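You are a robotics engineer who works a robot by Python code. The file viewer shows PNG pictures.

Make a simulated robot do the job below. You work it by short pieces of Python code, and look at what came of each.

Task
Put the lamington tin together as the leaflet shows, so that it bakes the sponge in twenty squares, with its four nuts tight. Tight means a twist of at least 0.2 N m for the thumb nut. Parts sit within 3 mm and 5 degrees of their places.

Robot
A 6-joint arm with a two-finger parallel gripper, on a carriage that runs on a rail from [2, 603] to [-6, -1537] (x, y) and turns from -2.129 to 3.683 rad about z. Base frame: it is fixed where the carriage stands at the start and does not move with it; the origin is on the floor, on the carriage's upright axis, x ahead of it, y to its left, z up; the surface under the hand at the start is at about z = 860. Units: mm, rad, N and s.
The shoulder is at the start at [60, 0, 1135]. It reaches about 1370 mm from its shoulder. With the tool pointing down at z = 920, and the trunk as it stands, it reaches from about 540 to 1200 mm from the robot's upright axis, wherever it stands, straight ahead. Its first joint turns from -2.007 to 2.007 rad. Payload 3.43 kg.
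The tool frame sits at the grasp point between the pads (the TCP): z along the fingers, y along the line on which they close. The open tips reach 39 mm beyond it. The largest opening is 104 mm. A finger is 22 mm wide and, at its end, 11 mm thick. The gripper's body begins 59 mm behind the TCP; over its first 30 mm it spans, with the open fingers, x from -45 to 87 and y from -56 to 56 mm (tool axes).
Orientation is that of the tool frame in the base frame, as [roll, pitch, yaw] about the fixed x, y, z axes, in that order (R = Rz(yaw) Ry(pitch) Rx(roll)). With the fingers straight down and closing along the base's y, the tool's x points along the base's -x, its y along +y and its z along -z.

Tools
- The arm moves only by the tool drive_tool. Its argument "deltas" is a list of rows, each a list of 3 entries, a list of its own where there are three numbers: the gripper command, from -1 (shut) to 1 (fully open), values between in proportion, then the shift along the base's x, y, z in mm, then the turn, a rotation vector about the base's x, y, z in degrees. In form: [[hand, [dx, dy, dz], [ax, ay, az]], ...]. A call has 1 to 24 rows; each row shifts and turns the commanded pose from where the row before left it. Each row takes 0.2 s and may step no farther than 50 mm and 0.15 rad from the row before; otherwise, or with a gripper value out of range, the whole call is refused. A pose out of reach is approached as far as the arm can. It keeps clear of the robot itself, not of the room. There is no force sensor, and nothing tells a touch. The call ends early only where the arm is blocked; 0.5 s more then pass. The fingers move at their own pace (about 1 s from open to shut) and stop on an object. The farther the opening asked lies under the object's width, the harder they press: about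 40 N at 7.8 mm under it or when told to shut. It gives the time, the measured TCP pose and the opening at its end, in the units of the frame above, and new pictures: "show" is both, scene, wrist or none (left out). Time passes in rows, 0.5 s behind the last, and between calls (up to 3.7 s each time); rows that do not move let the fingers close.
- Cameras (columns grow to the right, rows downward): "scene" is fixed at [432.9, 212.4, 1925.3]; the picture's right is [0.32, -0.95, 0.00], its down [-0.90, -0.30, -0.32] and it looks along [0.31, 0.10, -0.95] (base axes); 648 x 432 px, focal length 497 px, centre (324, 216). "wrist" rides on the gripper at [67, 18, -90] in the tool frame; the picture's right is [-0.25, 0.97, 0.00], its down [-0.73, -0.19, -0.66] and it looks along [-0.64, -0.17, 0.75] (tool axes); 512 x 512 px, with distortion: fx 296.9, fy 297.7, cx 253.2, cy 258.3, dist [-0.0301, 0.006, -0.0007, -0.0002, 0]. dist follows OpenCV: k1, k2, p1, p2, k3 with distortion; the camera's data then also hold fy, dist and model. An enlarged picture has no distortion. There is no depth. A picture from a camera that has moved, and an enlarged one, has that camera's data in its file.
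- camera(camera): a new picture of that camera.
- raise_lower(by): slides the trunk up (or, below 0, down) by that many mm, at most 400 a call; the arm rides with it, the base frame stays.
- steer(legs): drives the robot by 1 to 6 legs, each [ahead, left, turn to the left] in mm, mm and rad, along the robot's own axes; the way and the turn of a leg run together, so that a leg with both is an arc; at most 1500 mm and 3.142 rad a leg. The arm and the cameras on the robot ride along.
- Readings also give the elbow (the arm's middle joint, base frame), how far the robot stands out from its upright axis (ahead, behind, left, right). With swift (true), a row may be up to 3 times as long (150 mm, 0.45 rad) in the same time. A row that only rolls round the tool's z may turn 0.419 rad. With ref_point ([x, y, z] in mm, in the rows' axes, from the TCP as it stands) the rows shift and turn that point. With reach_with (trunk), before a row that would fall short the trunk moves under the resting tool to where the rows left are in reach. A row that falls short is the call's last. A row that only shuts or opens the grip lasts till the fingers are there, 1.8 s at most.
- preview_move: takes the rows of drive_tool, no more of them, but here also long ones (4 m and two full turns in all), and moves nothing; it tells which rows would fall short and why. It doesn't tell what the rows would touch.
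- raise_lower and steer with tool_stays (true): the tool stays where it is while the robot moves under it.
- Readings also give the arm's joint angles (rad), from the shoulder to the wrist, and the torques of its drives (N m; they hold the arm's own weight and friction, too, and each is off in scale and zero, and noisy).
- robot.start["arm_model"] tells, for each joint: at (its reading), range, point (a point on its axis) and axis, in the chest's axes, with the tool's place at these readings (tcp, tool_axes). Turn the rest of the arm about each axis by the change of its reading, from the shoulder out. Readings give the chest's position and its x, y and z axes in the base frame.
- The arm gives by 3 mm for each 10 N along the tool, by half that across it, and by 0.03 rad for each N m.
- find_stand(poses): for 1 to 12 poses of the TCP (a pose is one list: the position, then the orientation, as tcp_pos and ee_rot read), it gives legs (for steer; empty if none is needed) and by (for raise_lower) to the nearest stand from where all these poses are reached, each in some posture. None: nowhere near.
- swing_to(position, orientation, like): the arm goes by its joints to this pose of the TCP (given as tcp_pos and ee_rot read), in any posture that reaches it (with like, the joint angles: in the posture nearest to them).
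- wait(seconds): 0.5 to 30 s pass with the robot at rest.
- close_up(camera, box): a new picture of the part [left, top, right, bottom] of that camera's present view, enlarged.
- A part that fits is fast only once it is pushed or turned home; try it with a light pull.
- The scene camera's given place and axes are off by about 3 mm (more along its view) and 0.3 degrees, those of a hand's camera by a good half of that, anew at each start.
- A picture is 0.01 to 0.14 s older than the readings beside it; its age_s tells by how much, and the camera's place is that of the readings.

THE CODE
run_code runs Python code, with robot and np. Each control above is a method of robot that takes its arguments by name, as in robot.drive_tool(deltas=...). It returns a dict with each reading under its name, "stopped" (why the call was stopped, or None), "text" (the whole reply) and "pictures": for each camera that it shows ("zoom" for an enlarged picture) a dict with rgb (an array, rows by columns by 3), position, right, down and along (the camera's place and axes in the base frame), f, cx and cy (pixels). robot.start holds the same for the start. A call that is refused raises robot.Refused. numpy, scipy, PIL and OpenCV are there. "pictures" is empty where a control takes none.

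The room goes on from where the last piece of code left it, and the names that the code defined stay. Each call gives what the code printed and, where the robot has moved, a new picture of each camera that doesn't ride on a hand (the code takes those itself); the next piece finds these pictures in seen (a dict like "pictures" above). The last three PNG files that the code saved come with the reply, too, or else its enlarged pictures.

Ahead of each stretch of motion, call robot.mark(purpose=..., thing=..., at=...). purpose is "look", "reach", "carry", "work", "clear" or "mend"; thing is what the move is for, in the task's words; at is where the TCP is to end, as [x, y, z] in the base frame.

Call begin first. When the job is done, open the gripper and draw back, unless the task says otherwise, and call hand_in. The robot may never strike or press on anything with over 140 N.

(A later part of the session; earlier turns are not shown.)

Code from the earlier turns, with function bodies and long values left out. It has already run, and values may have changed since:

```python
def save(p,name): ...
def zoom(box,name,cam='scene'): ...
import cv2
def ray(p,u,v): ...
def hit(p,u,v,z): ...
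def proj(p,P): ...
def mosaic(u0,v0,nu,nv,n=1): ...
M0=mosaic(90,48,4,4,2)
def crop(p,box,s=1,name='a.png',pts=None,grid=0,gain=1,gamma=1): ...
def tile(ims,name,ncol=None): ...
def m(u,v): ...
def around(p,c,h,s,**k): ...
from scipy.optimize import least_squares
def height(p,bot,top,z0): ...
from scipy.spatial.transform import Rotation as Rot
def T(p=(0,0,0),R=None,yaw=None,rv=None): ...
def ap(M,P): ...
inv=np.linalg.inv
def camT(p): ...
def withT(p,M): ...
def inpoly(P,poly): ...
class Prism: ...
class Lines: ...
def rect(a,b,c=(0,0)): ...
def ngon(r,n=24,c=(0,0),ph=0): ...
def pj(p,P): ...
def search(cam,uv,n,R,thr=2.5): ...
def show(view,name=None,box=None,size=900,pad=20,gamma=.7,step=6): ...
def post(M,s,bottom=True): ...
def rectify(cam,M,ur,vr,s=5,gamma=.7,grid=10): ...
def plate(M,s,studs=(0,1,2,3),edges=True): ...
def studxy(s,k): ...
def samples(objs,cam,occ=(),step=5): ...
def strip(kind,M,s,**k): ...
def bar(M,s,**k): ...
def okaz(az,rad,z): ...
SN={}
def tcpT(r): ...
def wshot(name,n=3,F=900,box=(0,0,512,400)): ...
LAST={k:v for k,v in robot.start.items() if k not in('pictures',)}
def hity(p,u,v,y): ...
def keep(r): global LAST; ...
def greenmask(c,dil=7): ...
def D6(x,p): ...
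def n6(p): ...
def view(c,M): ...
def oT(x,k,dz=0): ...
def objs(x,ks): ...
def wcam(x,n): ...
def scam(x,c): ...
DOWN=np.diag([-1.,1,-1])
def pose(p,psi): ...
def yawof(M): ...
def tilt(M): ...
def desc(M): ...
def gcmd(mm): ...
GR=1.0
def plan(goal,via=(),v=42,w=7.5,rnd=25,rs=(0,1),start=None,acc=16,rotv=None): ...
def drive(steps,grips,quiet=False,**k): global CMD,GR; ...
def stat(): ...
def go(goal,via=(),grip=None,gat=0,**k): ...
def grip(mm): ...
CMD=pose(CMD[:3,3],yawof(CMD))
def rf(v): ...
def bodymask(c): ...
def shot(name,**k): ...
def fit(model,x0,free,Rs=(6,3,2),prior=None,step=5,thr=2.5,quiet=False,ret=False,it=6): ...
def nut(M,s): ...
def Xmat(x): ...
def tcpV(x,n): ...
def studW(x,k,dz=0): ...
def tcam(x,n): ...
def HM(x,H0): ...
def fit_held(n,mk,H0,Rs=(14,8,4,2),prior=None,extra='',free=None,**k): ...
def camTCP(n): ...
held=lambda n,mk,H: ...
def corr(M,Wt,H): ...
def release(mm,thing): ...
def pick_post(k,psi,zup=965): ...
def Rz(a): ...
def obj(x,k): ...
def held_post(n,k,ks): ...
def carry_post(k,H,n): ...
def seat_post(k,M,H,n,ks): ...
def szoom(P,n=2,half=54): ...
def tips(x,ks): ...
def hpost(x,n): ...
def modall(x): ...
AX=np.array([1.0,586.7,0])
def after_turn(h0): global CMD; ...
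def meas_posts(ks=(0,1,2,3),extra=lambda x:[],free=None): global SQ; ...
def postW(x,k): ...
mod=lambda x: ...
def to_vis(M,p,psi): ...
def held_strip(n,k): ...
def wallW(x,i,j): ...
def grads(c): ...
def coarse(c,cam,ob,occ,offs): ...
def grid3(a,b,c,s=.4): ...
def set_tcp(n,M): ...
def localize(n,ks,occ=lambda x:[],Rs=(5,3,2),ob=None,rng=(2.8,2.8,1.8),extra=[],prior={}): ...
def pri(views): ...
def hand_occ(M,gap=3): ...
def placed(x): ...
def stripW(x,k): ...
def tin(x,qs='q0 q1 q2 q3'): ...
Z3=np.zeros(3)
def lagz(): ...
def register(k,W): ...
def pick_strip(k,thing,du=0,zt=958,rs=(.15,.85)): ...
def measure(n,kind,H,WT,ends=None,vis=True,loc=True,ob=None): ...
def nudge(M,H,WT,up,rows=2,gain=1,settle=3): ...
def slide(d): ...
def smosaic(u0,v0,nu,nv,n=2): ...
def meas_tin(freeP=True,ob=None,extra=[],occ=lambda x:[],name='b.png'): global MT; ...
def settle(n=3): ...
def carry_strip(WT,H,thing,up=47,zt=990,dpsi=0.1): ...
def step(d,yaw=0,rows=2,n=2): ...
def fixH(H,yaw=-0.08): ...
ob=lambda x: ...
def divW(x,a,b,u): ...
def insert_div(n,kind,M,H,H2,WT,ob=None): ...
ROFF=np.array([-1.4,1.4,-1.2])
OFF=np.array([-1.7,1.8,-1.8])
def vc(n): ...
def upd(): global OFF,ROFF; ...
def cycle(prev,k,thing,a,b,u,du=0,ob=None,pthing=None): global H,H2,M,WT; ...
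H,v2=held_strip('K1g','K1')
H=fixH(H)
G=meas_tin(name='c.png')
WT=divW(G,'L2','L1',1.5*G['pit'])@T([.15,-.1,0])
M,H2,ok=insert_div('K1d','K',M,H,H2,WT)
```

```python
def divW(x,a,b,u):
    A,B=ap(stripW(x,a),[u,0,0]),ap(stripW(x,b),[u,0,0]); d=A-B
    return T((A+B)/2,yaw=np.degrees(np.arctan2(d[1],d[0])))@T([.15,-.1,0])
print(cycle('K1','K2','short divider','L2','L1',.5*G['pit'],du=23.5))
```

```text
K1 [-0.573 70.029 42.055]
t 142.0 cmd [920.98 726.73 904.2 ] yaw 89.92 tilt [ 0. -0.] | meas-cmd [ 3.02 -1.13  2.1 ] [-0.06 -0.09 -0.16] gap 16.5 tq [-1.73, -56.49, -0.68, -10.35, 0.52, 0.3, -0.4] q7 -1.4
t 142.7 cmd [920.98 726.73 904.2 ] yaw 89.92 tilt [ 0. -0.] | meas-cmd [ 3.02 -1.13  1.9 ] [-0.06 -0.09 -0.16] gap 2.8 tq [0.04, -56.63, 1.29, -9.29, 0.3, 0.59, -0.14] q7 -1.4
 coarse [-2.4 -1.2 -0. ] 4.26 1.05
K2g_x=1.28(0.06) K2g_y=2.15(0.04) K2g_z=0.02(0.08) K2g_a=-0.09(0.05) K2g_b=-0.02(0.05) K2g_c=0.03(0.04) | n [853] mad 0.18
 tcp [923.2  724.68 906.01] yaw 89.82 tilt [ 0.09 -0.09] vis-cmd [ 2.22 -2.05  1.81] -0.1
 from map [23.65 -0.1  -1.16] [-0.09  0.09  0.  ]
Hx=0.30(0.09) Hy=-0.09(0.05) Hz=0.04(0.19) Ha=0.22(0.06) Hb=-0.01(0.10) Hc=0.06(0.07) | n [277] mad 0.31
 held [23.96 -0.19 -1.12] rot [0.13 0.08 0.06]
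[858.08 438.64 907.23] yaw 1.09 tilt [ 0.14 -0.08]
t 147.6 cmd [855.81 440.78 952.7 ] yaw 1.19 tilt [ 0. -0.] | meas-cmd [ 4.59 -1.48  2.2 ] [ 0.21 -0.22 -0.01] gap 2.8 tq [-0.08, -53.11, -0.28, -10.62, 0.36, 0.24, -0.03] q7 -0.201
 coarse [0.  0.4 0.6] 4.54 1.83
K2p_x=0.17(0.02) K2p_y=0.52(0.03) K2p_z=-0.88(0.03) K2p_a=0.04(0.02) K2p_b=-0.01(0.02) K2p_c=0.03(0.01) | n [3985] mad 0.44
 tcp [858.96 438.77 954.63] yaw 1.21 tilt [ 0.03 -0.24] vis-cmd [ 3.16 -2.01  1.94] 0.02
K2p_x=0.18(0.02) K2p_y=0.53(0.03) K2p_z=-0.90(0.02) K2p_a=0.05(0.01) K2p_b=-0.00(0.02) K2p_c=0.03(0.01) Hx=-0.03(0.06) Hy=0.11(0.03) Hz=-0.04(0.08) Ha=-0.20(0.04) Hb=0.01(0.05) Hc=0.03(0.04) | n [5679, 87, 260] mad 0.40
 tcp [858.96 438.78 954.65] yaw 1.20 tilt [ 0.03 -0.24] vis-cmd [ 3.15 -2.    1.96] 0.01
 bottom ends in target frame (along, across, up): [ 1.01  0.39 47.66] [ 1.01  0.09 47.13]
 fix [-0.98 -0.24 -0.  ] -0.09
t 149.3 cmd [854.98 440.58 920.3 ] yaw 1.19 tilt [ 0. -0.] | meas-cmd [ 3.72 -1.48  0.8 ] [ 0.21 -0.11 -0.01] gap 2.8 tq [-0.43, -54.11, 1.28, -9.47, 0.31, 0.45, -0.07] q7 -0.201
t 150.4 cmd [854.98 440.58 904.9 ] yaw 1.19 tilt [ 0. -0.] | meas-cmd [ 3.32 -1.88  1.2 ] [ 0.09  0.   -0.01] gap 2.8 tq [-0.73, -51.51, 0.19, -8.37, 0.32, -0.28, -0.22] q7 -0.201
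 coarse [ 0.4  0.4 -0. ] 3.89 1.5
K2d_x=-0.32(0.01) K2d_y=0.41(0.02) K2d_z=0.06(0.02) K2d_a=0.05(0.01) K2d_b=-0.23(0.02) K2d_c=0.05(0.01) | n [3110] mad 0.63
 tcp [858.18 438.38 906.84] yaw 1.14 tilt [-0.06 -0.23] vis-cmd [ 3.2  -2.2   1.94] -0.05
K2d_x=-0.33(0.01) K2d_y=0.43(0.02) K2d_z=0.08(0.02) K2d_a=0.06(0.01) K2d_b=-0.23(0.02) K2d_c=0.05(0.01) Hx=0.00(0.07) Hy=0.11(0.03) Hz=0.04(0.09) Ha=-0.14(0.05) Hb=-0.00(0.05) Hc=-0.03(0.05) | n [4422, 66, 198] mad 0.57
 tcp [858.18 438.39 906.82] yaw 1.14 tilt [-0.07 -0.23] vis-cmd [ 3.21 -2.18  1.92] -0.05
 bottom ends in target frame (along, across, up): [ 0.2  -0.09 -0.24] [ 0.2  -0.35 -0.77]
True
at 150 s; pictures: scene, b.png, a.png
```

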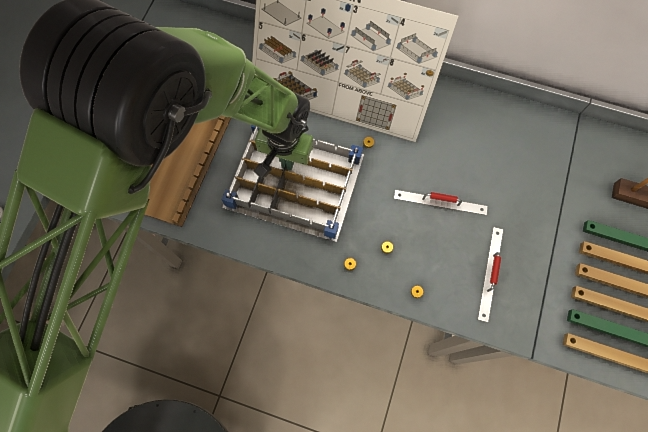

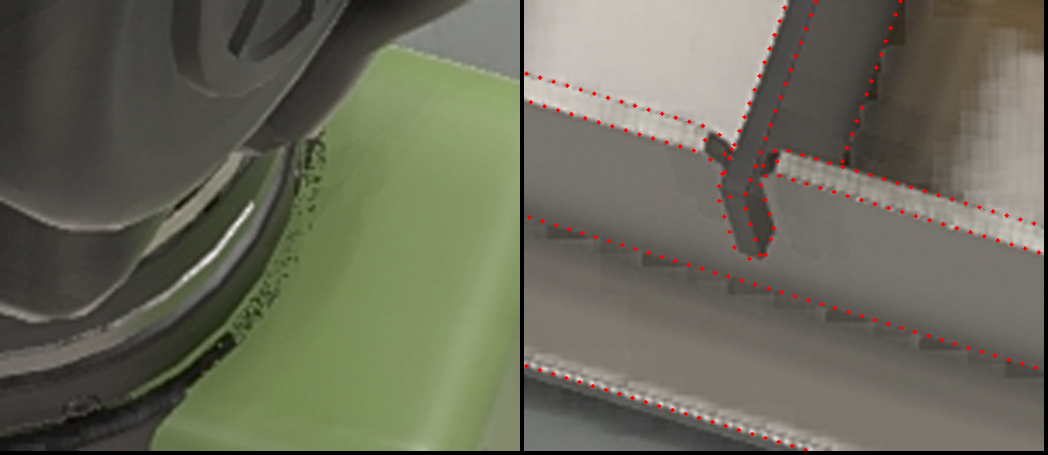

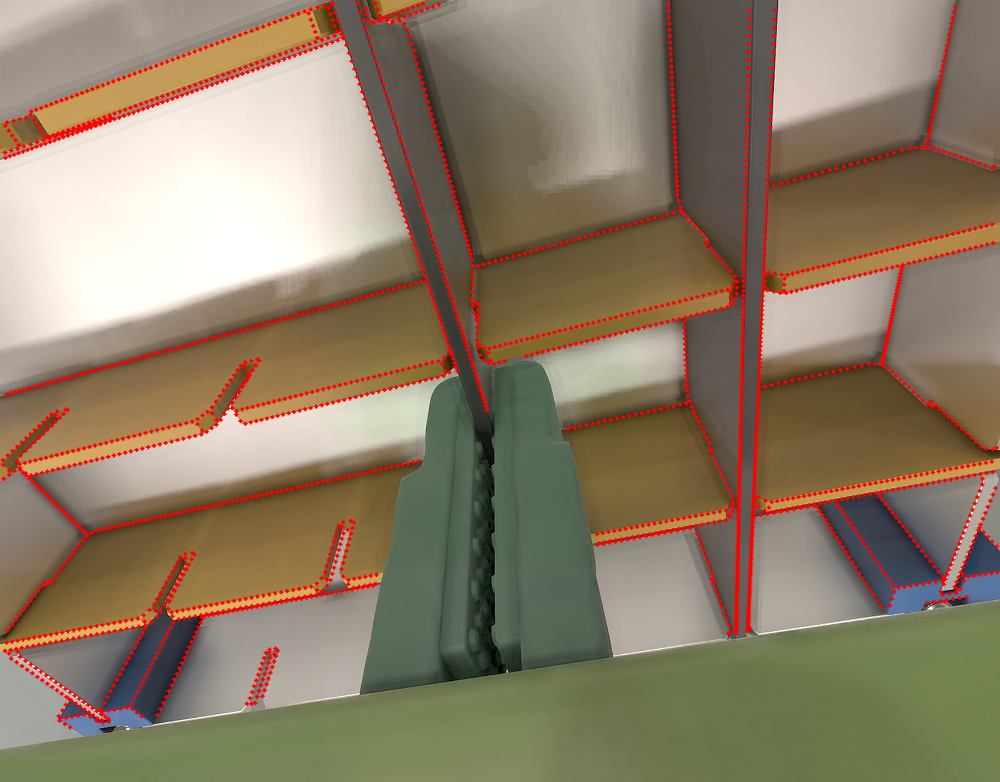

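```python
print(cycle('K2','K3','short divider','L2','L1',-.5*G['pit'],du=23.5))
```

```text
K2 [-0.161 23.    42.055]
t 155.5 cmd [951.3 726.4 904.2] yaw 89.94 tilt [ 0. -0.] | meas-cmd [ 1.8 -1.4  2.6] [-0.   -0.15 -0.13] gap 17.0 tq [-1.98, -57.21, -0.03, -10.21, 0.23, 0.09, 0.05] q7 -1.408
t 156.2 cmd [951.3 726.4 904.2] yaw 89.94 tilt [ 0. -0.] | meas-cmd [ 2.6 -1.5  1.2] [ 0.06 -0.44 -0.3 ] gap 3.0 tq [-1.55, -57.64, 0.19, -9.37, 0.47, 0.8, -0.02] q7 -1.408
 coarse [-2.  -0.8  1.2] 5.12 1.04
K3g_x=0.99(0.07) K3g_y=1.60(0.10) K3g_z=-0.41(0.17) K3g_a=-0.00(0.07) K3g_b=0.04(0.08) K3g_c=-0.03(0.05) | n [401] mad 0.17
 tcp [953.04 723.8  905.71] yaw 89.81 tilt [ 0.19 -0.44] vis-cmd [ 1.74 -2.6   1.51] -0.13
 from map [22.98 -1.25 -1.49] [-0.44  0.19 -0.03]
Hx=0.26(0.10) Hy=1.04(0.05) Hz=0.04(0.19) Ha=0.69(0.07) Hb=-0.01(0.10) Hc=0.05(0.07) | n [277] mad 0.36
 held [23.24 -0.22 -1.45] rot [0.25 0.18 0.02]
[858.33 391.66 906.94] yaw 1.09 tilt [ 0.25 -0.18]
t 161.1 cmd [855.78 393.98 952.36] yaw 1.19 tilt [ 0. -0.] | meas-cmd [ 2.32 -1.58  1.24] [-0.09 -0.23 -0.01] gap 3.0 tq [0.58, -53.54, 0.72, -10.62, 0.38, 0.5, -0.14] q7 -0.251
 coarse [-0.8  0.  -0. ] 4.4 1.71
K3p_x=0.70(0.02) K3p_y=-0.03(0.03) K3p_z=-0.23(0.02) K3p_a=-0.01(0.02) K3p_b=-0.00(0.02) K3p_c=0.09(0.01) | n [3866] mad 0.51
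 tcp [857.9  391.69 953.55] yaw 1.16 tilt [-0.21 -0.39] vis-cmd [ 2.12 -2.3   1.18] -0.02
K3p_x=0.69(0.02) K3p_y=-0.12(0.02) K3p_z=-0.22(0.02) K3p_a=-0.04(0.01) K3p_b=-0.00(0.02) K3p_c=0.08(0.01) Hx=-0.06(0.09) Hy=0.10(0.03) Hz=-0.05(0.09) Ha=-0.29(0.04) Hb=0.01(0.05) Hc=0.03(0.04) | n [5429, 81, 269] mad 0.41
 tcp [857.9  391.6  953.53] yaw 1.18 tilt [-0.18 -0.39] vis-cmd [ 2.12 -2.39  1.17] -0.01
 bottom ends in target frame (along, across, up): [-0.22  0.03 46.91] [-0.22 -0.18 46.23]
 fix [ 0.26  0.06 -0.  ] -0.06
t 162.9 cmd [856.01 394.03 920.8 ] yaw 1.19 tilt [ 0. -0.] | meas-cmd [ 1.39 -1.83  0.8 ] [-0.09 -0.12 -0.01] gap 3.0 tq [-1.47, -52.99, -0.46, -8.5, 0.15, 0.28, -0.01] q7 -0.251
t 164.0 cmd [856.01 394.03 905.4 ] yaw 1.19 tilt [ 0. -0.] | meas-cmd [ 1.49 -2.73  1.1 ] [-0.09 -0.12 -0.01] gap 3.0 tq [-0.86, -55.38, 1.28, -8.43, 0.57, -0.02, -0.24] q7 -0.25
 coarse [-0.4  0.  -0.6] 3.87 1.39
K3d_x=0.64(0.01) K3d_y=0.25(0.02) K3d_z=0.55(0.02) K3d_a=0.10(0.02) K3d_b=-0.17(0.02) K3d_c=0.15(0.01) | n [2747] mad 0.50
 tcp [857.75 391.96 906.89] yaw 1.10 tilt [-0.31 -0.49] vis-cmd [ 1.74 -2.07  1.49] -0.09
K3d_x=0.65(0.01) K3d_y=0.25(0.01) K3d_z=0.55(0.02) K3d_a=0.11(0.01) K3d_b=-0.17(0.02) K3d_c=0.16(0.01) Hx=-0.09(0.16) Hy=0.10(0.03) Hz=0.05(0.09) Ha=-0.26(0.05) Hb=-0.01(0.05) Hc=-0.06(0.05) | n [3900, 65, 207] mad 0.46
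 tcp [857.74 391.96 906.89] yaw 1.09 tilt [-0.31 -0.49] vis-cmd [ 1.74 -2.07  1.49] -0.09
 bottom ends in target frame (along, across, up): [-0.27  0.31  0.31] [-0.27  0.09 -0.75]
True
at 164 s; pictures: scene, b.png, a.png
```

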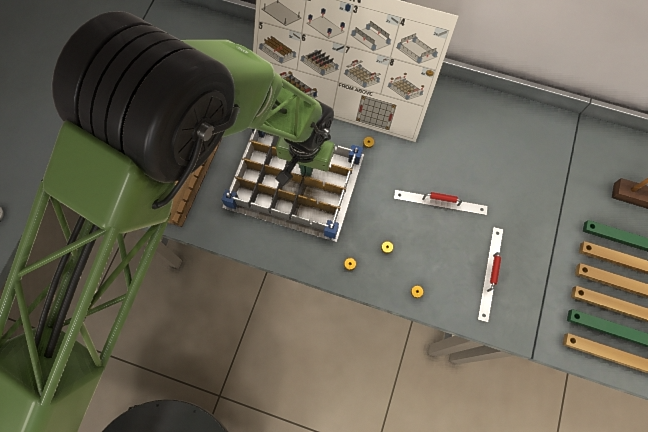

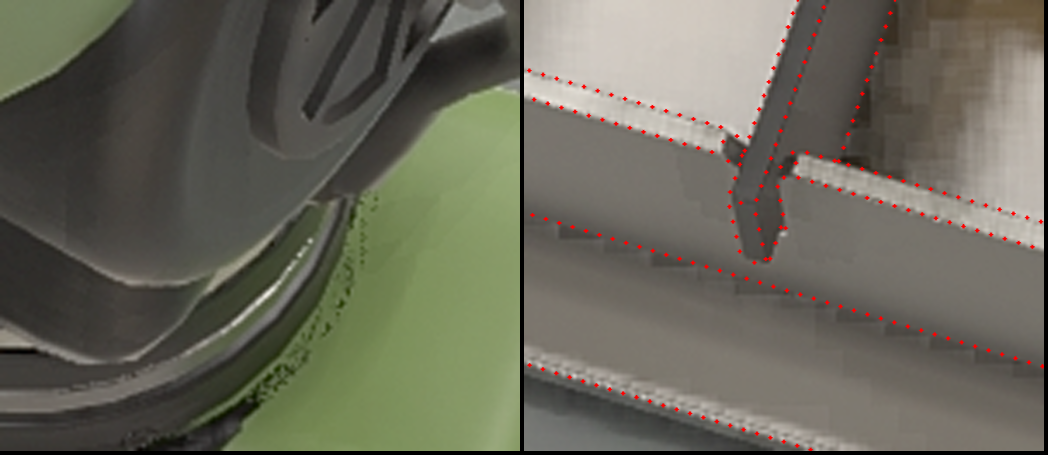

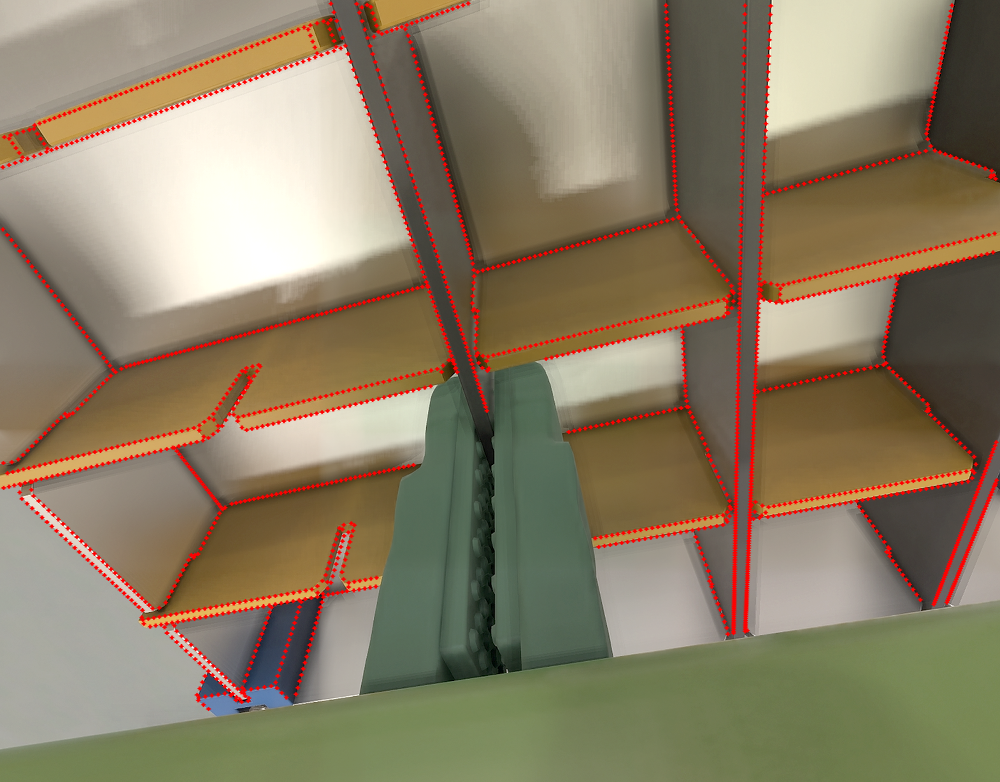

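```python
Hprev=H.copy(); _hs=held_strip
def held_strip(n,k):
    C=SN[n]['cmd'].copy(); C[:3,3]-=ROFF; C[2,3]-=.2; set_tcp(n,C)
    H,v2,_=fit_held(n,lambda M,x:strip(k[0],M,x),Hprev,Rs=(10,6,3,2),prior={'Ha':.3,'Hb':.1,'Hc':.3,'Hz':.5}); return H,v2
print(cycle('K3','K4','short divider','L2','L1',-1.5*G['pit'],du=23.5))
```

```text
K3 [ -0.74  -23.421  42.055]
t 169.0 cmd [983.37 726.47 904.2 ] yaw 89.95 tilt [ 0. -0.] | meas-cmd [ 1.83 -1.17  1.4 ] [ 0.23 -0.21 -0.31] gap 16.8 tq [-1.73, -60.39, -0.39, -11.8, 0.44, 0.38, -0.02] q7 -1.419
t 169.7 cmd [983.37 726.47 904.2 ] yaw 89.95 tilt [ 0. -0.] | meas-cmd [ 1.73 -1.17  1.4 ] [ 0.23 -0.21 -0.31] gap 2.6 tq [-0.94, -58.32, 0.15, -11.83, 0.29, 0.43, -0.02] q7 -1.419
Hx=-0.85(0.29) Hy=-0.04(0.10) Hz=0.15(0.45) Ha=-0.20(0.08) Hb=-0.00(0.10) Hc=0.00(0.07) | n [274] mad 0.28
 held [22.39 -0.26 -1.3 ] rot [ 0.05  0.18 -0.08]
[858.44 344.68 907.08] yaw 1.09 tilt [ 0.05 -0.18]
t 174.6 cmd [856.55 346.92 952.51] yaw 1.19 tilt [ 0. -0.] | meas-cmd [ 2.05 -1.62  0.79] [-0.09 -0.12 -0.41] gap 2.6 tq [-0.74, -53.22, 0.14, -10.87, 0.37, 0.55, -0.08] q7 -0.302
 coarse [ 0.   0.4 -1.2] 4.58 1.71
K4p_x=0.08(0.03) K4p_y=0.59(0.03) K4p_z=0.86(0.03) K4p_a=0.14(0.02) K4p_b=0.01(0.02) K4p_c=0.01(0.01) | n [2939] mad 0.52
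 tcp [857.99 344.23 953.51] yaw 0.76 tilt [-0.17 -0.2 ] vis-cmd [ 1.44 -2.69  1.  ] -0.43
K4p_x=0.08(0.02) K4p_y=0.55(0.03) K4p_z=0.86(0.03) K4p_a=0.12(0.02) K4p_b=0.02(0.02) K4p_c=0.01(0.01) Hx=0.34(0.07) Hy=0.04(0.03) Hz=0.01(0.09) Ha=-0.19(0.04) Hb=0.01(0.05) Hc=-0.00(0.04) | n [4156, 80, 264] mad 0.45
 tcp [858.   344.19 953.5 ] yaw 0.76 tilt [-0.15 -0.2 ] vis-cmd [ 1.44 -2.73  0.99] -0.43
 bottom ends in target frame (along, across, up): [-0.79 -0.88 46.41] [-0.78  0.26 46.39]
 fix [ 0.78  0.33 -0.  ] 0.33
t 176.3 cmd [857.22 347.2  921.11] yaw 1.39 tilt [ 0. -0.] | meas-cmd [ 1.08 -0.7   1.09] [ 0.09 -0.06 -0.15] gap 2.6 tq [-0.15, -53.24, -1.2, -9.93, 0.46, 0.34, -0.19] q7 -0.311
t 177.4 cmd [857.22 347.2  905.71] yaw 1.39 tilt [ 0. -0.] | meas-cmd [ 1.98 -2.3   1.09] [-0.02 -0.06 -0.15] gap 2.6 tq [-1.06, -54.91, 0.08, -10.78, 0.3, 0.35, -0.1] q7 -0.311
 coarse [-0.4  1.2  1.2] 3.61 1.38
K4d_x=0.28(0.01) K4d_y=1.14(0.02) K4d_z=-1.28(0.02) K4d_a=0.07(0.02) K4d_b=-0.08(0.02) K4d_c=0.00(0.01) | n [2534] mad 0.52
 tcp [858.42 344.45 907.75] yaw 1.28 tilt [-0.12 -0.3 ] vis-cmd [ 1.2  -2.74  2.03] -0.11
K4d_x=0.28(0.01) K4d_y=1.10(0.01) K4d_z=-1.25(0.02) K4d_a=0.04(0.02) K4d_b=-0.07(0.02) K4d_c=0.00(0.01) Hx=0.33(0.07) Hy=0.06(0.03) Hz=0.04(0.09) Ha=-0.13(0.05) Hb=0.00(0.05) Hc=-0.03(0.05) | n [3582, 66, 210] mad 0.49
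 tcp [858.43 344.42 907.71] yaw 1.28 tilt [-0.09 -0.28] vis-cmd [ 1.21 -2.78  2.  ] -0.11
 bottom ends in target frame (along, across, up): [-0.28  0.09  0.72] [-0.28 -0.67  0.39]
True
at 177 s; pictures: scene, b.png, a.png
```

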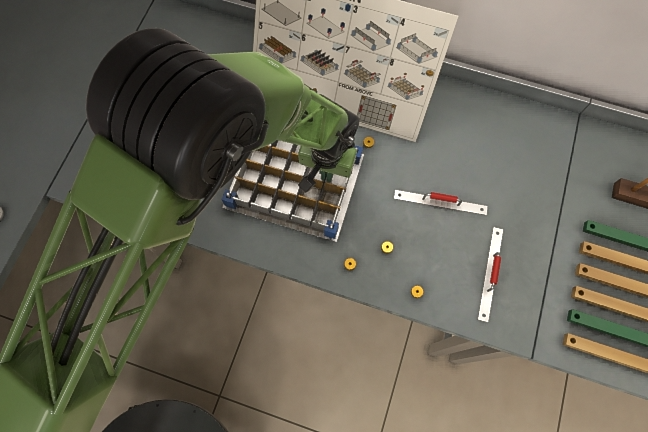

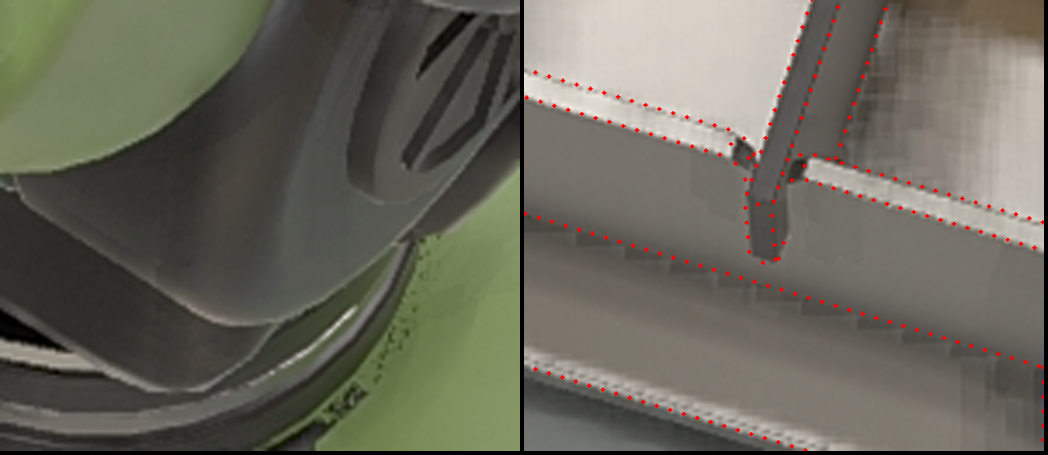

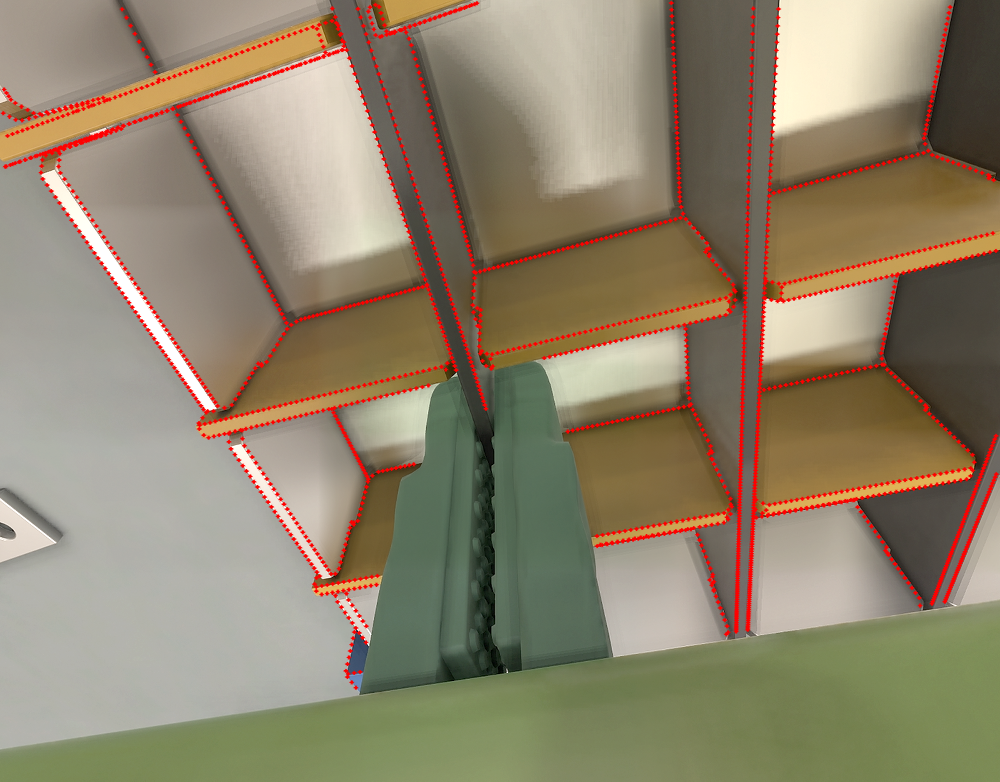

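```python
def redmask(c):
    im=c['rgb'].astype(np.float32); return ((im[...,0]>1.9*im[...,1])&(im[...,0]>1.9*im[...,2])&(im[...,0]>45)).astype(np.uint8)
def cylpts(x,M):
    t=np.linspace(0,2*np.pi,72); return ap(M,np.array([[x['gx']+s*x['gl']/2,x['gy']+x['gr']*np.cos(a),x['gz']+x['gr']*np.sin(a)] for s in(-1,1) for a in t]))
data=[]
for cam,k in ((scam(G,M0),'h1'),(scam(G,M0),'h2'),(wcam(G,'s1'),'h1'),(wcam(G,'b4p'),'h1')):
    mk=cv2.morphologyEx(redmask(cam),cv2.MORPH_CLOSE,np.ones((5,5),np.uint8)); n,lab,st,ce=cv2.connectedComponentsWithStats(mk)
    q=pj(cam,ap(oT(G,k),[0,0,30]))[0]; i=min([i for i in range(1,n) if st[i,4]>500],key=lambda i:np.linalg.norm(ce[i]-q))
    P=np.argwhere(lab==i)[:,::-1]; a=np.linspace(0,2*np.pi,36,endpoint=False); Dv=np.stack([np.cos(a),np.sin(a)]); data.append((cam,k,Dv,(P@Dv).max(0)+.3))
ks=['gx','gy','gz','gr','gl']
s=least_squares(lambda v:np.concatenate([(pj(cam,cylpts(dict(zip(ks,v)),oT(G,k)))@Dv).max(0)-sup for cam,k,Dv,sup in data]),[0,0,30,7,60],loss='soft_l1')
G.update(zip(ks,s.x)); print(dict(zip(ks,s.x.round(2))),np.abs(s.fun).mean())
crop(SN['b4g'],[0,280,700,1050],1.2,'a.png');
for k in ('h1','h2','n1','n2','n3','n4'): print(k,round(G[k+'x'],1),round(G[k+'y'],1),round(G[k+'a'],1),np.degrees(np.arctan2(G[k+'y']-AX[1],G[k+'x']-AX[0])).round(1))
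for k in range(4): p=studW(G,k); print(k,p,np.degrees(np.arctan2(p[1]-AX[1],p[0]-AX[0])).round(1))
```

```text
{'gx': np.float64(-0.02), 'gy': np.float64(-0.01), 'gz': np.float64(33.96), 'gr': np.float64(7.09), 'gl': np.float64(58.47)} 0.4638495149951613
h1 891.1 82.2 97.7 -29.5
h2 766.3 -61.8 3.3 -40.3
n1 982.0 280.7 4.3 -17.3
n2 748.7 168.0 3.3 -29.2
n3 686.8 234.1 7.8 -27.2
n4 674.7 80.4 12.6 -36.9
0 [926.307 534.264 866.259] -3.2
1 [931.076 299.222 866.259] -17.2
2 [738.637 530.456 866.259] -4.4
3 [743.406 295.414 866.259] -21.4
at 177 s; pictures: a.png
```

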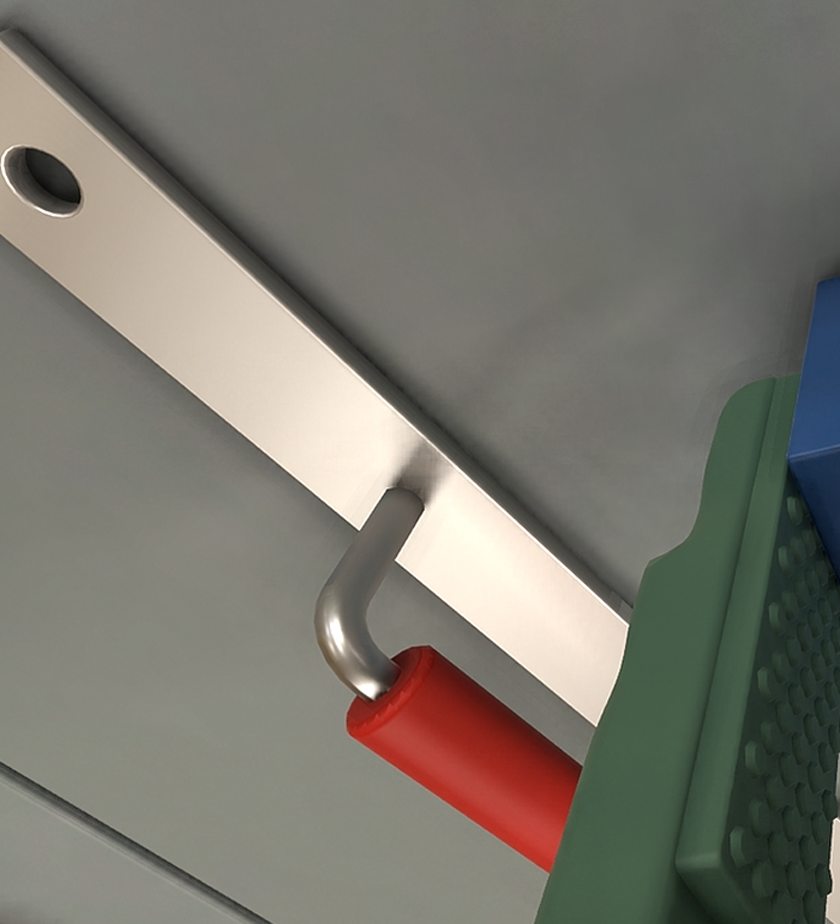

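```python
register('K4',M@H2); release(17,'short divider'); upd()
h0=LAST['chest axes'][0]; hd=np.degrees(np.arctan2(h0[1],h0[0])); TURN=-21.7-hd; print(hd,TURN)
pre=AX+Rz(-TURN)@(np.array([G['h1x'],G['h1y'],0])-AX); pre[2]=968; pre[:2]+=OFF[:2]
robot.mark(purpose='reach',thing='handle bar',at=[G['h1x'],G['h1y'],905])
go(pose(pre,G['h1a']-180-TURN),via=[[*CMD[:2,3],970]],grip=36,gat=4,rs=(.28,1),rnd=14)
r=robot.steer(legs=[[0,0,float(np.radians(TURN))]]); keep(r); after_turn(h0); stat()
c=shot('h1h'); M,v=localize('h1h','h1 h2 n2 n3 n4',rng=(3.2,3.2,1.8)); show(v,'a.png',box=[0,0,1570,1227],size=1100,step=9);
```

```text
K4 [ -0.582 -71.128  42.055]
-5.071491250718677 -16.628508749281323
t 181.7 cmd [996.82 360.68 968.  ] yaw -65.64 tilt [ 0. -0.] | meas-cmd [ 1.98 -1.78  0.7 ] [-0.19  0.01 -0.34] gap 36.0 tq [-0.13, -59.54, 1.4, -13.77, 0.2, 0.27, -0.11] q7 0.925
-16.557559023677094 [891.12  86.26 968.  ] yaw -82.20 tilt [ 0. -0.]
t 183.1 cmd [891.12  86.26 968.  ] yaw -82.20 tilt [ 0. -0.] | meas-cmd [ 1.28 -2.06  1.9 ] [-0.13  0.08 -0.29] gap 36.0 tq [-0.42, -59.86, 0.49, -13.28, 0.16, 0.23, -0.04] q7 0.922
 coarse [ 0.  -1.2  1.8] 5.44 1.46
h1h_x=-1.24(0.28) h1h_y=-0.44(0.08) h1h_z=-1.26(0.26) h1h_a=0.06(0.04) h1h_b=-0.03(0.08) h1h_c=0.02(0.02) | n [553] mad 0.15
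 tcp [892.75  84.08 970.13] yaw -82.57 tilt [-0.16  0.16] vis-cmd [ 1.63 -2.18  2.13] -0.38
at 183 s; pictures: scene, a.png
```

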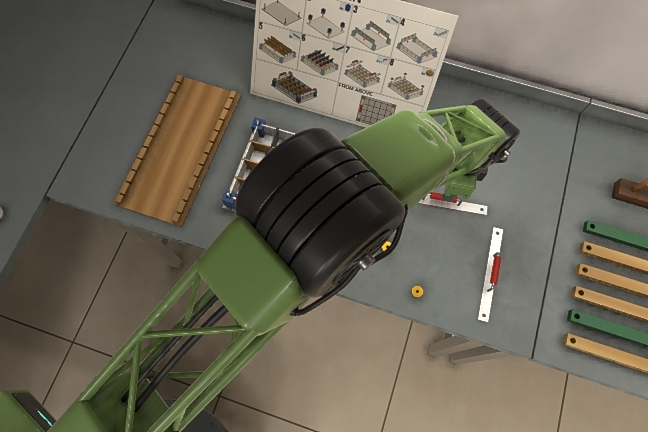

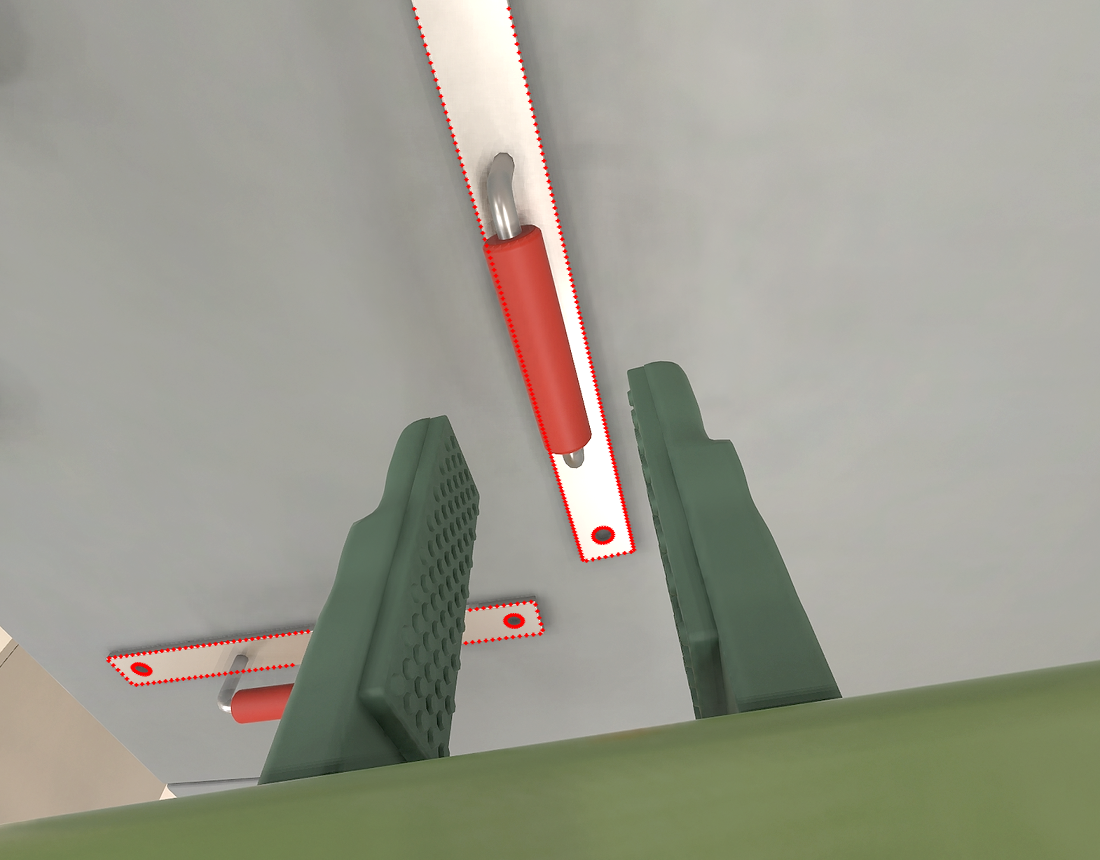

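```python
g=to_vis(M,[G['h1x'],G['h1y'],905],G['h1a']-180-.15)
go(g,via=[[g[0,3],g[1,3],CMD[2,3]-15]],v=26,acc=12,rs=(0,.4),rnd=6)
grip(5)
c=shot('h1g'); crop(c,[0,0,1570,1227],.7,'a.png');
```

```text
t 184.5 cmd [889.48  84.38 902.87] yaw -82.04 tilt [ 0. -0.] | meas-cmd [ 2.52 -2.58  1.53] [-0.24  0.06 -0.5 ] gap 36.0 tq [-2.66, -60.74, 0.43, -13.25, 0.34, 0.31, -0.28] q7 0.922
t 185.2 cmd [889.48  84.38 902.87] yaw -82.04 tilt [ 0. -0.] | meas-cmd [ 2.52 -2.58  1.23] [-0.24  0.06 -0.5 ] gap 15.0 tq [0.55, -60.6, -1.58, -12.85, 0.33, 0.53, -0.35] q7 0.922
at 185 s; pictures: scene, a.png
```

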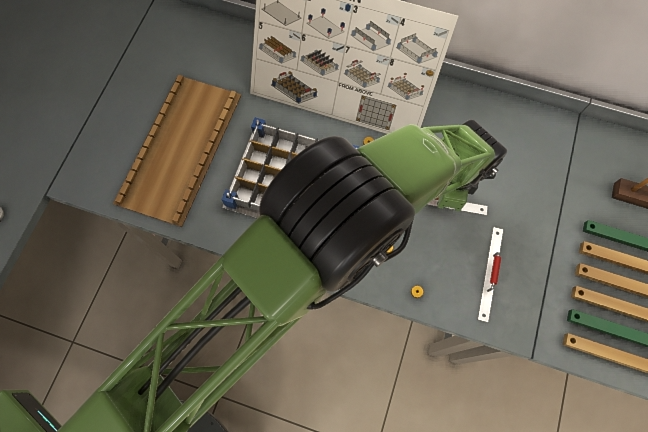

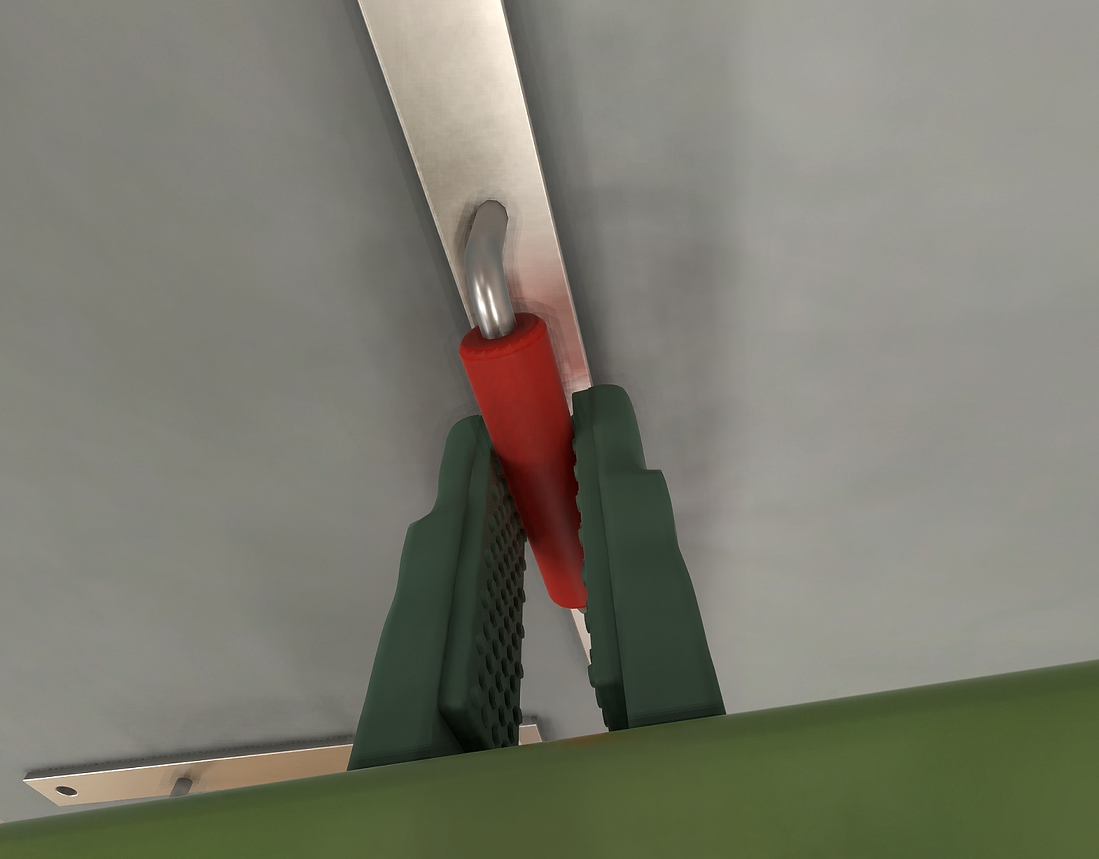

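```python
RX=np.array([[0,1,0],[0,0,1],[1,0,0]],float).T
def handle(M,x,O,grip=True):
    C=M@T([0,0,x['gz']],RX); o=ap(inv(C),O); d=np.hypot(o[0],o[1]); a=np.arctan2(o[1],o[0]); b=np.arccos(x['gr']/d); L=x['gl']/2-1
    S=[[[x['gr']*np.cos(a+s*b),x['gr']*np.sin(a+s*b),z] for z in(-L,L)] for s in(1,-1)]
    return [Lines(ap(C,np.array(S))),Prism([ngon(x['gr']-.35,24)],-x['gl']/2,x['gl']/2,C)]
def legs(M,x): return [Prism([rect(84,7)],x['bt']+.5,x['gz']+3,M,use=False)]
def barfull(M,x,O): return [bar(M,x,bottom=False)]+handle(M,x,O)
def held_bar(n,H0,Rs=(12,7,4,2)):
    x=dict(G); x.update({q:0. for q in n6('H')}); O=Xmat(G)[:3,3]
    mod=lambda x:[(tcam(x,n),barfull(HM(x,H0),x,O),[])]
    x=fit(mod,x,n6('H'),Rs=Rs,prior={'Ha':1,'Hb':.15,'Hc':.5,'Hz':.3}); H=HM(x,H0)
    print(' held',H[:3,3].round(2),'rot',Rot.from_matrix(H[:3,:3]@DOWN).as_euler('xyz',degrees=True).round(2)); return H,mod(x)[0]
M,v=localize('h1g','h1 h2',occ=lambda x:legs(oT(x,'h1'),x),rng=(2.8,2.8,1.2))
H0=inv(M)@oT(G,'h1')@T(yaw=180); print(H0[:3,3])
H,v=held_bar('h1g',H0); show(v,'a.png',size=800);
```

```text
coarse [ 0.8 -0.4 -0. ] 4.59 1.94
h1g_x=-0.60(0.32) h1g_y=0.93(0.05) h1g_z=-0.00(0.22) h1g_a=0.01(0.05) h1g_b=-0.00(0.08) h1g_c=0.01(0.04) | n [304] mad 0.17
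 tcp [891.25  81.53 904.8 ] yaw -82.59 tilt [-0.23  0.14] vis-cmd [ 1.77 -2.86  1.92] -0.55
[ 0.853  0.073 44.556]
Hx=0.18(0.16) Hy=0.08(0.05) Hz=-0.08(0.21) Ha=-0.85(0.11) Hb=0.02(0.14) Hc=-0.04(0.05) | n [261] mad 0.27
 held [ 1.04  0.16 44.48] rot [-1.01  0.23 -0.37]
at 185 s; pictures: a.png
```

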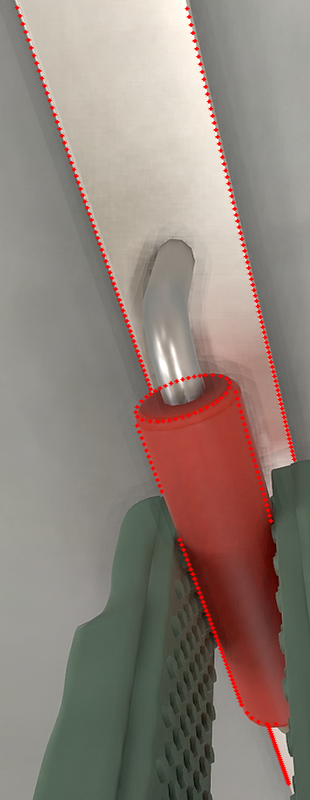

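```python
ZP=lambda x:x['qz']+x['ph']
def barW(x,i,j): return T((studW(x,i,ZP(x))+studW(x,j,ZP(x)))/2,yaw=x['Pa'])
def measure_bar(n,H,WT,ob=None,vis=True):
    ob=ob or tin
    M,v=localize(n,'',ob=ob,occ=lambda x:barfull(tcpV(x,n)@H,x,camT(wcam(x,n))[:3,3]))
    W=M@H; L=G['bs']/2
    zs=[szoom(ap(W,[s*(L-15),0,0]),2) for s in (1,-1)]
    for z in zs: z['mask']=greenmask(z,5)
    x=dict(G); x.update({q:0. for q in n6('H')})
    def mod(x):
        Mx=tcpV(x,n); B=Mx@HM(x,H); t=ob(x); wc=wcam(x,n)
        return [(wc,t+barfull(B,x,wc['position']),legs(B,x))]+[(scam(x,z),[bar(B,x,bottom=False)],t+hand_occ(Mx,15)+legs(B,x)) for z in zs]
    p={**pri([n]),'Ha':.5,'Hb':.1,'Hc':.3,'Hx':.4,'Hy':.3,'Hz':.15}
    x=fit(mod,x,n6(n+'_')+n6('H'),Rs=(5,3,2,2),prior=p,step=3.5)
    G.update({k:x[k] for k in n6(n+'_')}); H2=HM(x,H); M=tcpV(G,n); W=M@H2; E=inv(WT)@W
    print(' tcp',desc(M),'vis-cmd',vc(n).round(2),round(yawof(M)-yawof(SN[n]['cmd']),2))
    print(' holes (along, across, up):',(ap(E,[L,0,0])-[L,0,0]).round(2),(ap(E,[-L,0,0])-[-L,0,0]).round(2),'roll',np.degrees(E[2,1]).round(2))
    vs=mod(x); t=ob(x); ims=[]
    for z,s in zip(zs,(1,-1)):
        u,v=pj(scam(x,z),ap(W,[s*(L-4),0,0]))[0]; ims.append(show((scam(x,z),vs[1][1]+t,hand_occ(M)),box=[max(u-75,0),max(v-65,0),u+75,v+65],size=520,step=4))
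    tile(ims,'b.png'); show(vs[0],'a.png',box=[0,0,1570,1227],size=1000,step=9)
    return M,H2
upd(); H=fixH(H,-.1); ROT=(.2,.86)
WT=barW(G,0,2); carry_strip(WT,H,'handle bar',up=17.5,zt=990,dpsi=.2)
shot('h1p'); M,H2=measure_bar('h1p',H,WT)
```

```text
[833.32 533.01 953.21] yaw 1.07 tilt [-1.01 -0.25]
t 189.8 cmd [831.91 534.84 969.21] yaw 1.27 tilt [ 0. -0.] | meas-cmd [ 0.59 -3.44  2.79] [-0.08 -0.35 -0.26] gap 15.0 tq [-1.19, -50.12, 0.53, -10.23, 0.49, 0.33, -0.03] q7 -0.056
 coarse [-0.8  0.   0.6] 4.89 2.09
h1p_x=0.72(0.05) h1p_y=-0.05(0.04) h1p_z=0.03(0.06) h1p_a=0.18(0.02) h1p_b=-0.06(0.03) h1p_c=0.02(0.01) | n [3068] mad 0.65
 tcp [832.5  531.33 970.72] yaw 1.03 tilt [-0.26 -0.51] vis-cmd [ 0.59 -3.51  1.5 ] -0.24
h1p_x=0.49(0.04) h1p_y=0.46(0.04) h1p_z=-0.91(0.06) h1p_a=0.09(0.02) h1p_b=0.15(0.02) h1p_c=0.12(0.01) Hx=0.12(0.11) Hy=-0.08(0.04) Hz=0.00(0.13) Ha=0.13(0.11) Hb=-0.00(0.09) Hc=-0.10(0.04) | n [4048, 4, 165] mad 0.47
 tcp [832.72 531.84 971.66] yaw 0.93 tilt [-0.18 -0.3 ] vis-cmd [ 0.81 -2.99  2.44] -0.34
 holes (along, across, up): [-0.69 -0.64 18.55] [-0.69 -0.52 18.32] roll 0.71
at 190 s; pictures: scene, b.png, a.png
```

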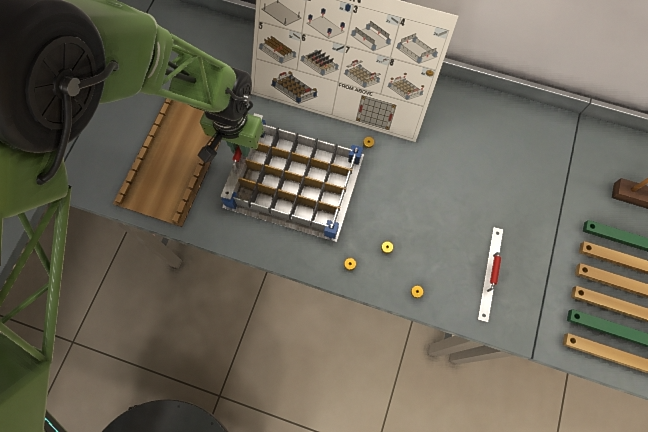

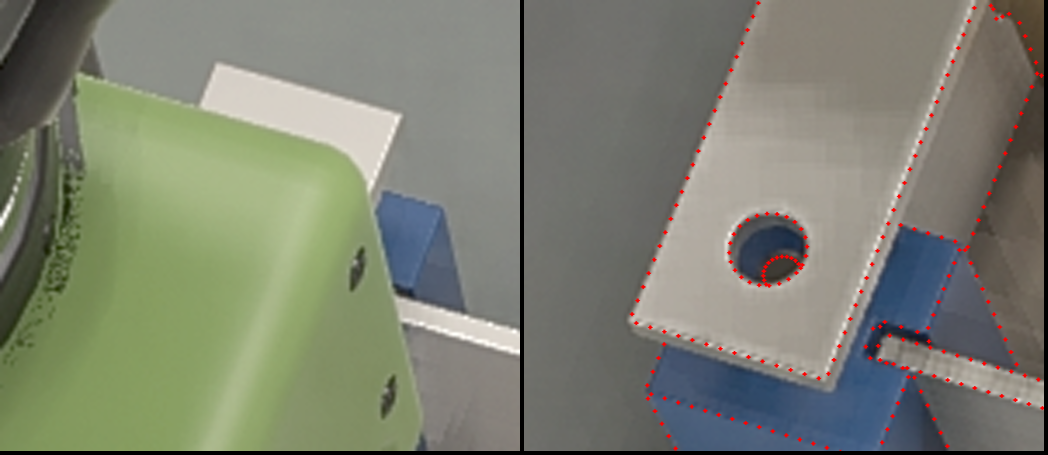

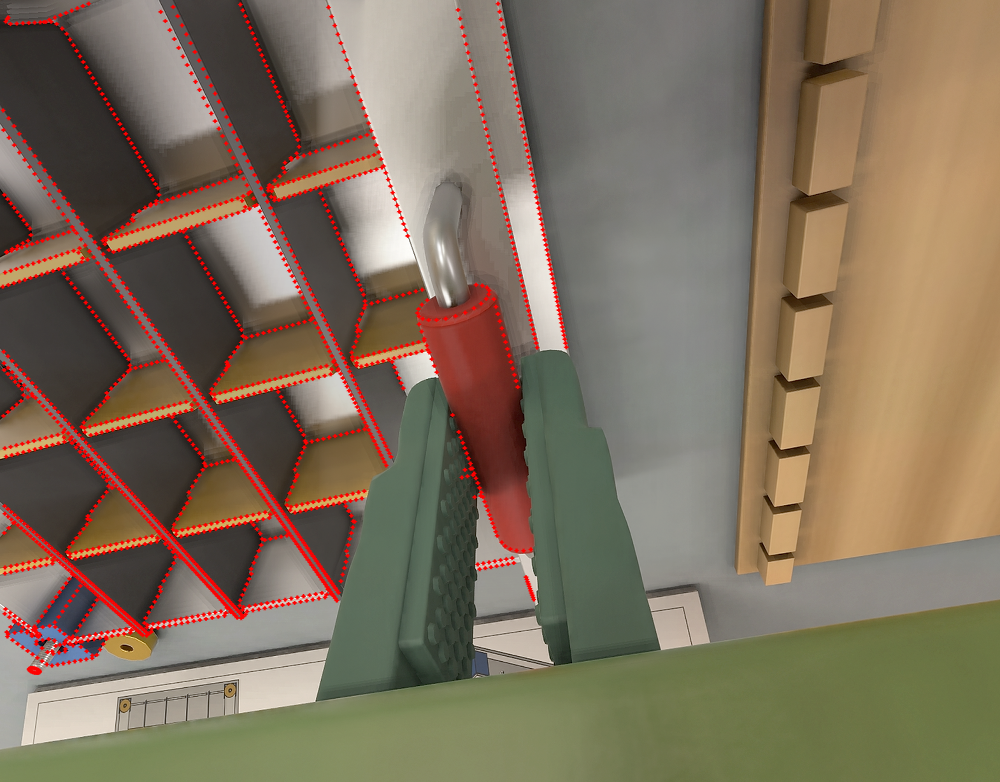

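```python
def seat_bar(n,M,H,H2,WT,ob=None):
    W=M@H2; E=inv(WT)@W; up=E[2,3]; d=ap(WT,[0,0,up])-W[:3,3]; da=-np.degrees(np.arctan2(E[1,0],E[0,0])); print(' fix',d.round(2),round(da,2))
    dz=np.array([1.5,2.5,3,3,2.5]); dz*=(up-6.5)/dz.sum()
    st=[(np.array([0,0,-z]),Z3) for z in dz]; st[0]=(st[0][0]+[d[0]*.85,d[1]*.85,0],np.array([0,0,da*.6 if abs(da)>.15 else 0]))
    drive(st,GR); shot(n+'x'); M,H2=measure_bar(n+'x',H,WT,ob=ob); E=inv(WT)@M@H2; tq=LAST['joint torques']
    if E[2,3]>8 or abs(np.degrees(E[2,0]))>.9: print('CHECK'); return M,H2,False
    drive([(np.array([0,0,-z*(E[2,3]+.4)]),Z3) for z in (.4,.4,.2)],GR)
    shot(n); M,H2=measure_bar(n,H,WT,ob=ob); return M,H2,(inv(WT)@M@H2)[2,3]<1.3
M,H2,ok=seat_bar('h1d',M,H2,H2,WT); print(ok)
```

```text
fix [0.67 0.59 0.  ] 0.04
t 191.0 cmd [832.48 535.34 957.28] yaw 1.27 tilt [ 0. -0.] | meas-cmd [ 1.52 -2.04  2.72] [-0.08 -0.35 -0.26] gap 15.0 tq [-0.84, -51.62, -0.55, -8.58, 0.45, 0.47, -0.24] q7 -0.054
 coarse [-0.4  0.  -0. ] 4.98 2.12
h1dx_x=0.48(0.04) h1dx_y=-0.10(0.04) h1dx_z=0.66(0.06) h1dx_a=0.12(0.02) h1dx_b=-0.12(0.03) h1dx_c=-0.10(0.01) | n [2960] mad 0.67
 tcp [833.85 531.83 958.75] yaw 1.06 tilt [-0.23 -0.53] vis-cmd [ 1.37 -3.51  1.47] -0.21
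h1dx_x=0.42(0.03) h1dx_y=-0.07(0.04) h1dx_z=0.67(0.06) h1dx_a=0.14(0.02) h1dx_b=-0.13(0.02) h1dx_c=-0.05(0.01) Hx=-0.16(0.11) Hy=-0.01(0.04) Hz=0.06(0.13) Ha=-0.00(0.11) Hb=0.00(0.09) Hc=0.00(0.04) | n [3916, 3, 156] mad 0.65
 tcp [833.92 531.87 958.74] yaw 1.01 tilt [-0.25 -0.53] vis-cmd [ 1.43 -3.47  1.46] -0.26
 holes (along, across, up): [ 0.85 -0.59  5.95] [ 0.85 -0.72  4.96] roll 0.63
t 191.9 cmd [832.48 535.34 951.43] yaw 1.27 tilt [ 0. -0.] | meas-cmd [ 1.22 -4.34  3.47] [-0.09 -0.29 -0.26] gap 15.0 tq [-1.46, -51.43, 0.75, -7.79, 0.4, 0.38, -0.1] q7 -0.054
 coarse [ 0.4  0.  -0. ] 5.03 2.18
h1d_x=-0.53(0.04) h1d_y=-0.24(0.04) h1d_z=0.87(0.06) h1d_a=0.10(0.02) h1d_b=-0.23(0.03) h1d_c=0.01(0.01) | n [2948] mad 0.71
 tcp [833.52 531.59 952.73] yaw 1.06 tilt [-0.23 -0.45] vis-cmd [ 1.03 -3.75  1.31] -0.2
h1d_x=-0.57(0.03) h1d_y=-0.23(0.03) h1d_z=0.86(0.05) h1d_a=0.11(0.02) h1d_b=-0.25(0.02) h1d_c=0.04(0.01) Hx=-0.17(0.11) Hy=-0.05(0.04) Hz=-0.04(0.12) Ha=0.07(0.10) Hb=0.02(0.09) Hc=0.03(0.04) | n [3942, 5, 149] mad 0.66
 tcp [833.55 531.61 952.74] yaw 1.03 tilt [-0.24 -0.47] vis-cmd [ 1.07 -3.73  1.31] -0.24
 holes (along, across, up): [ 0.44 -0.87 -0.1 ] [ 0.44 -0.99 -0.8 ] roll 0.57
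True
at 192 s; pictures: scene, b.png, a.png
```

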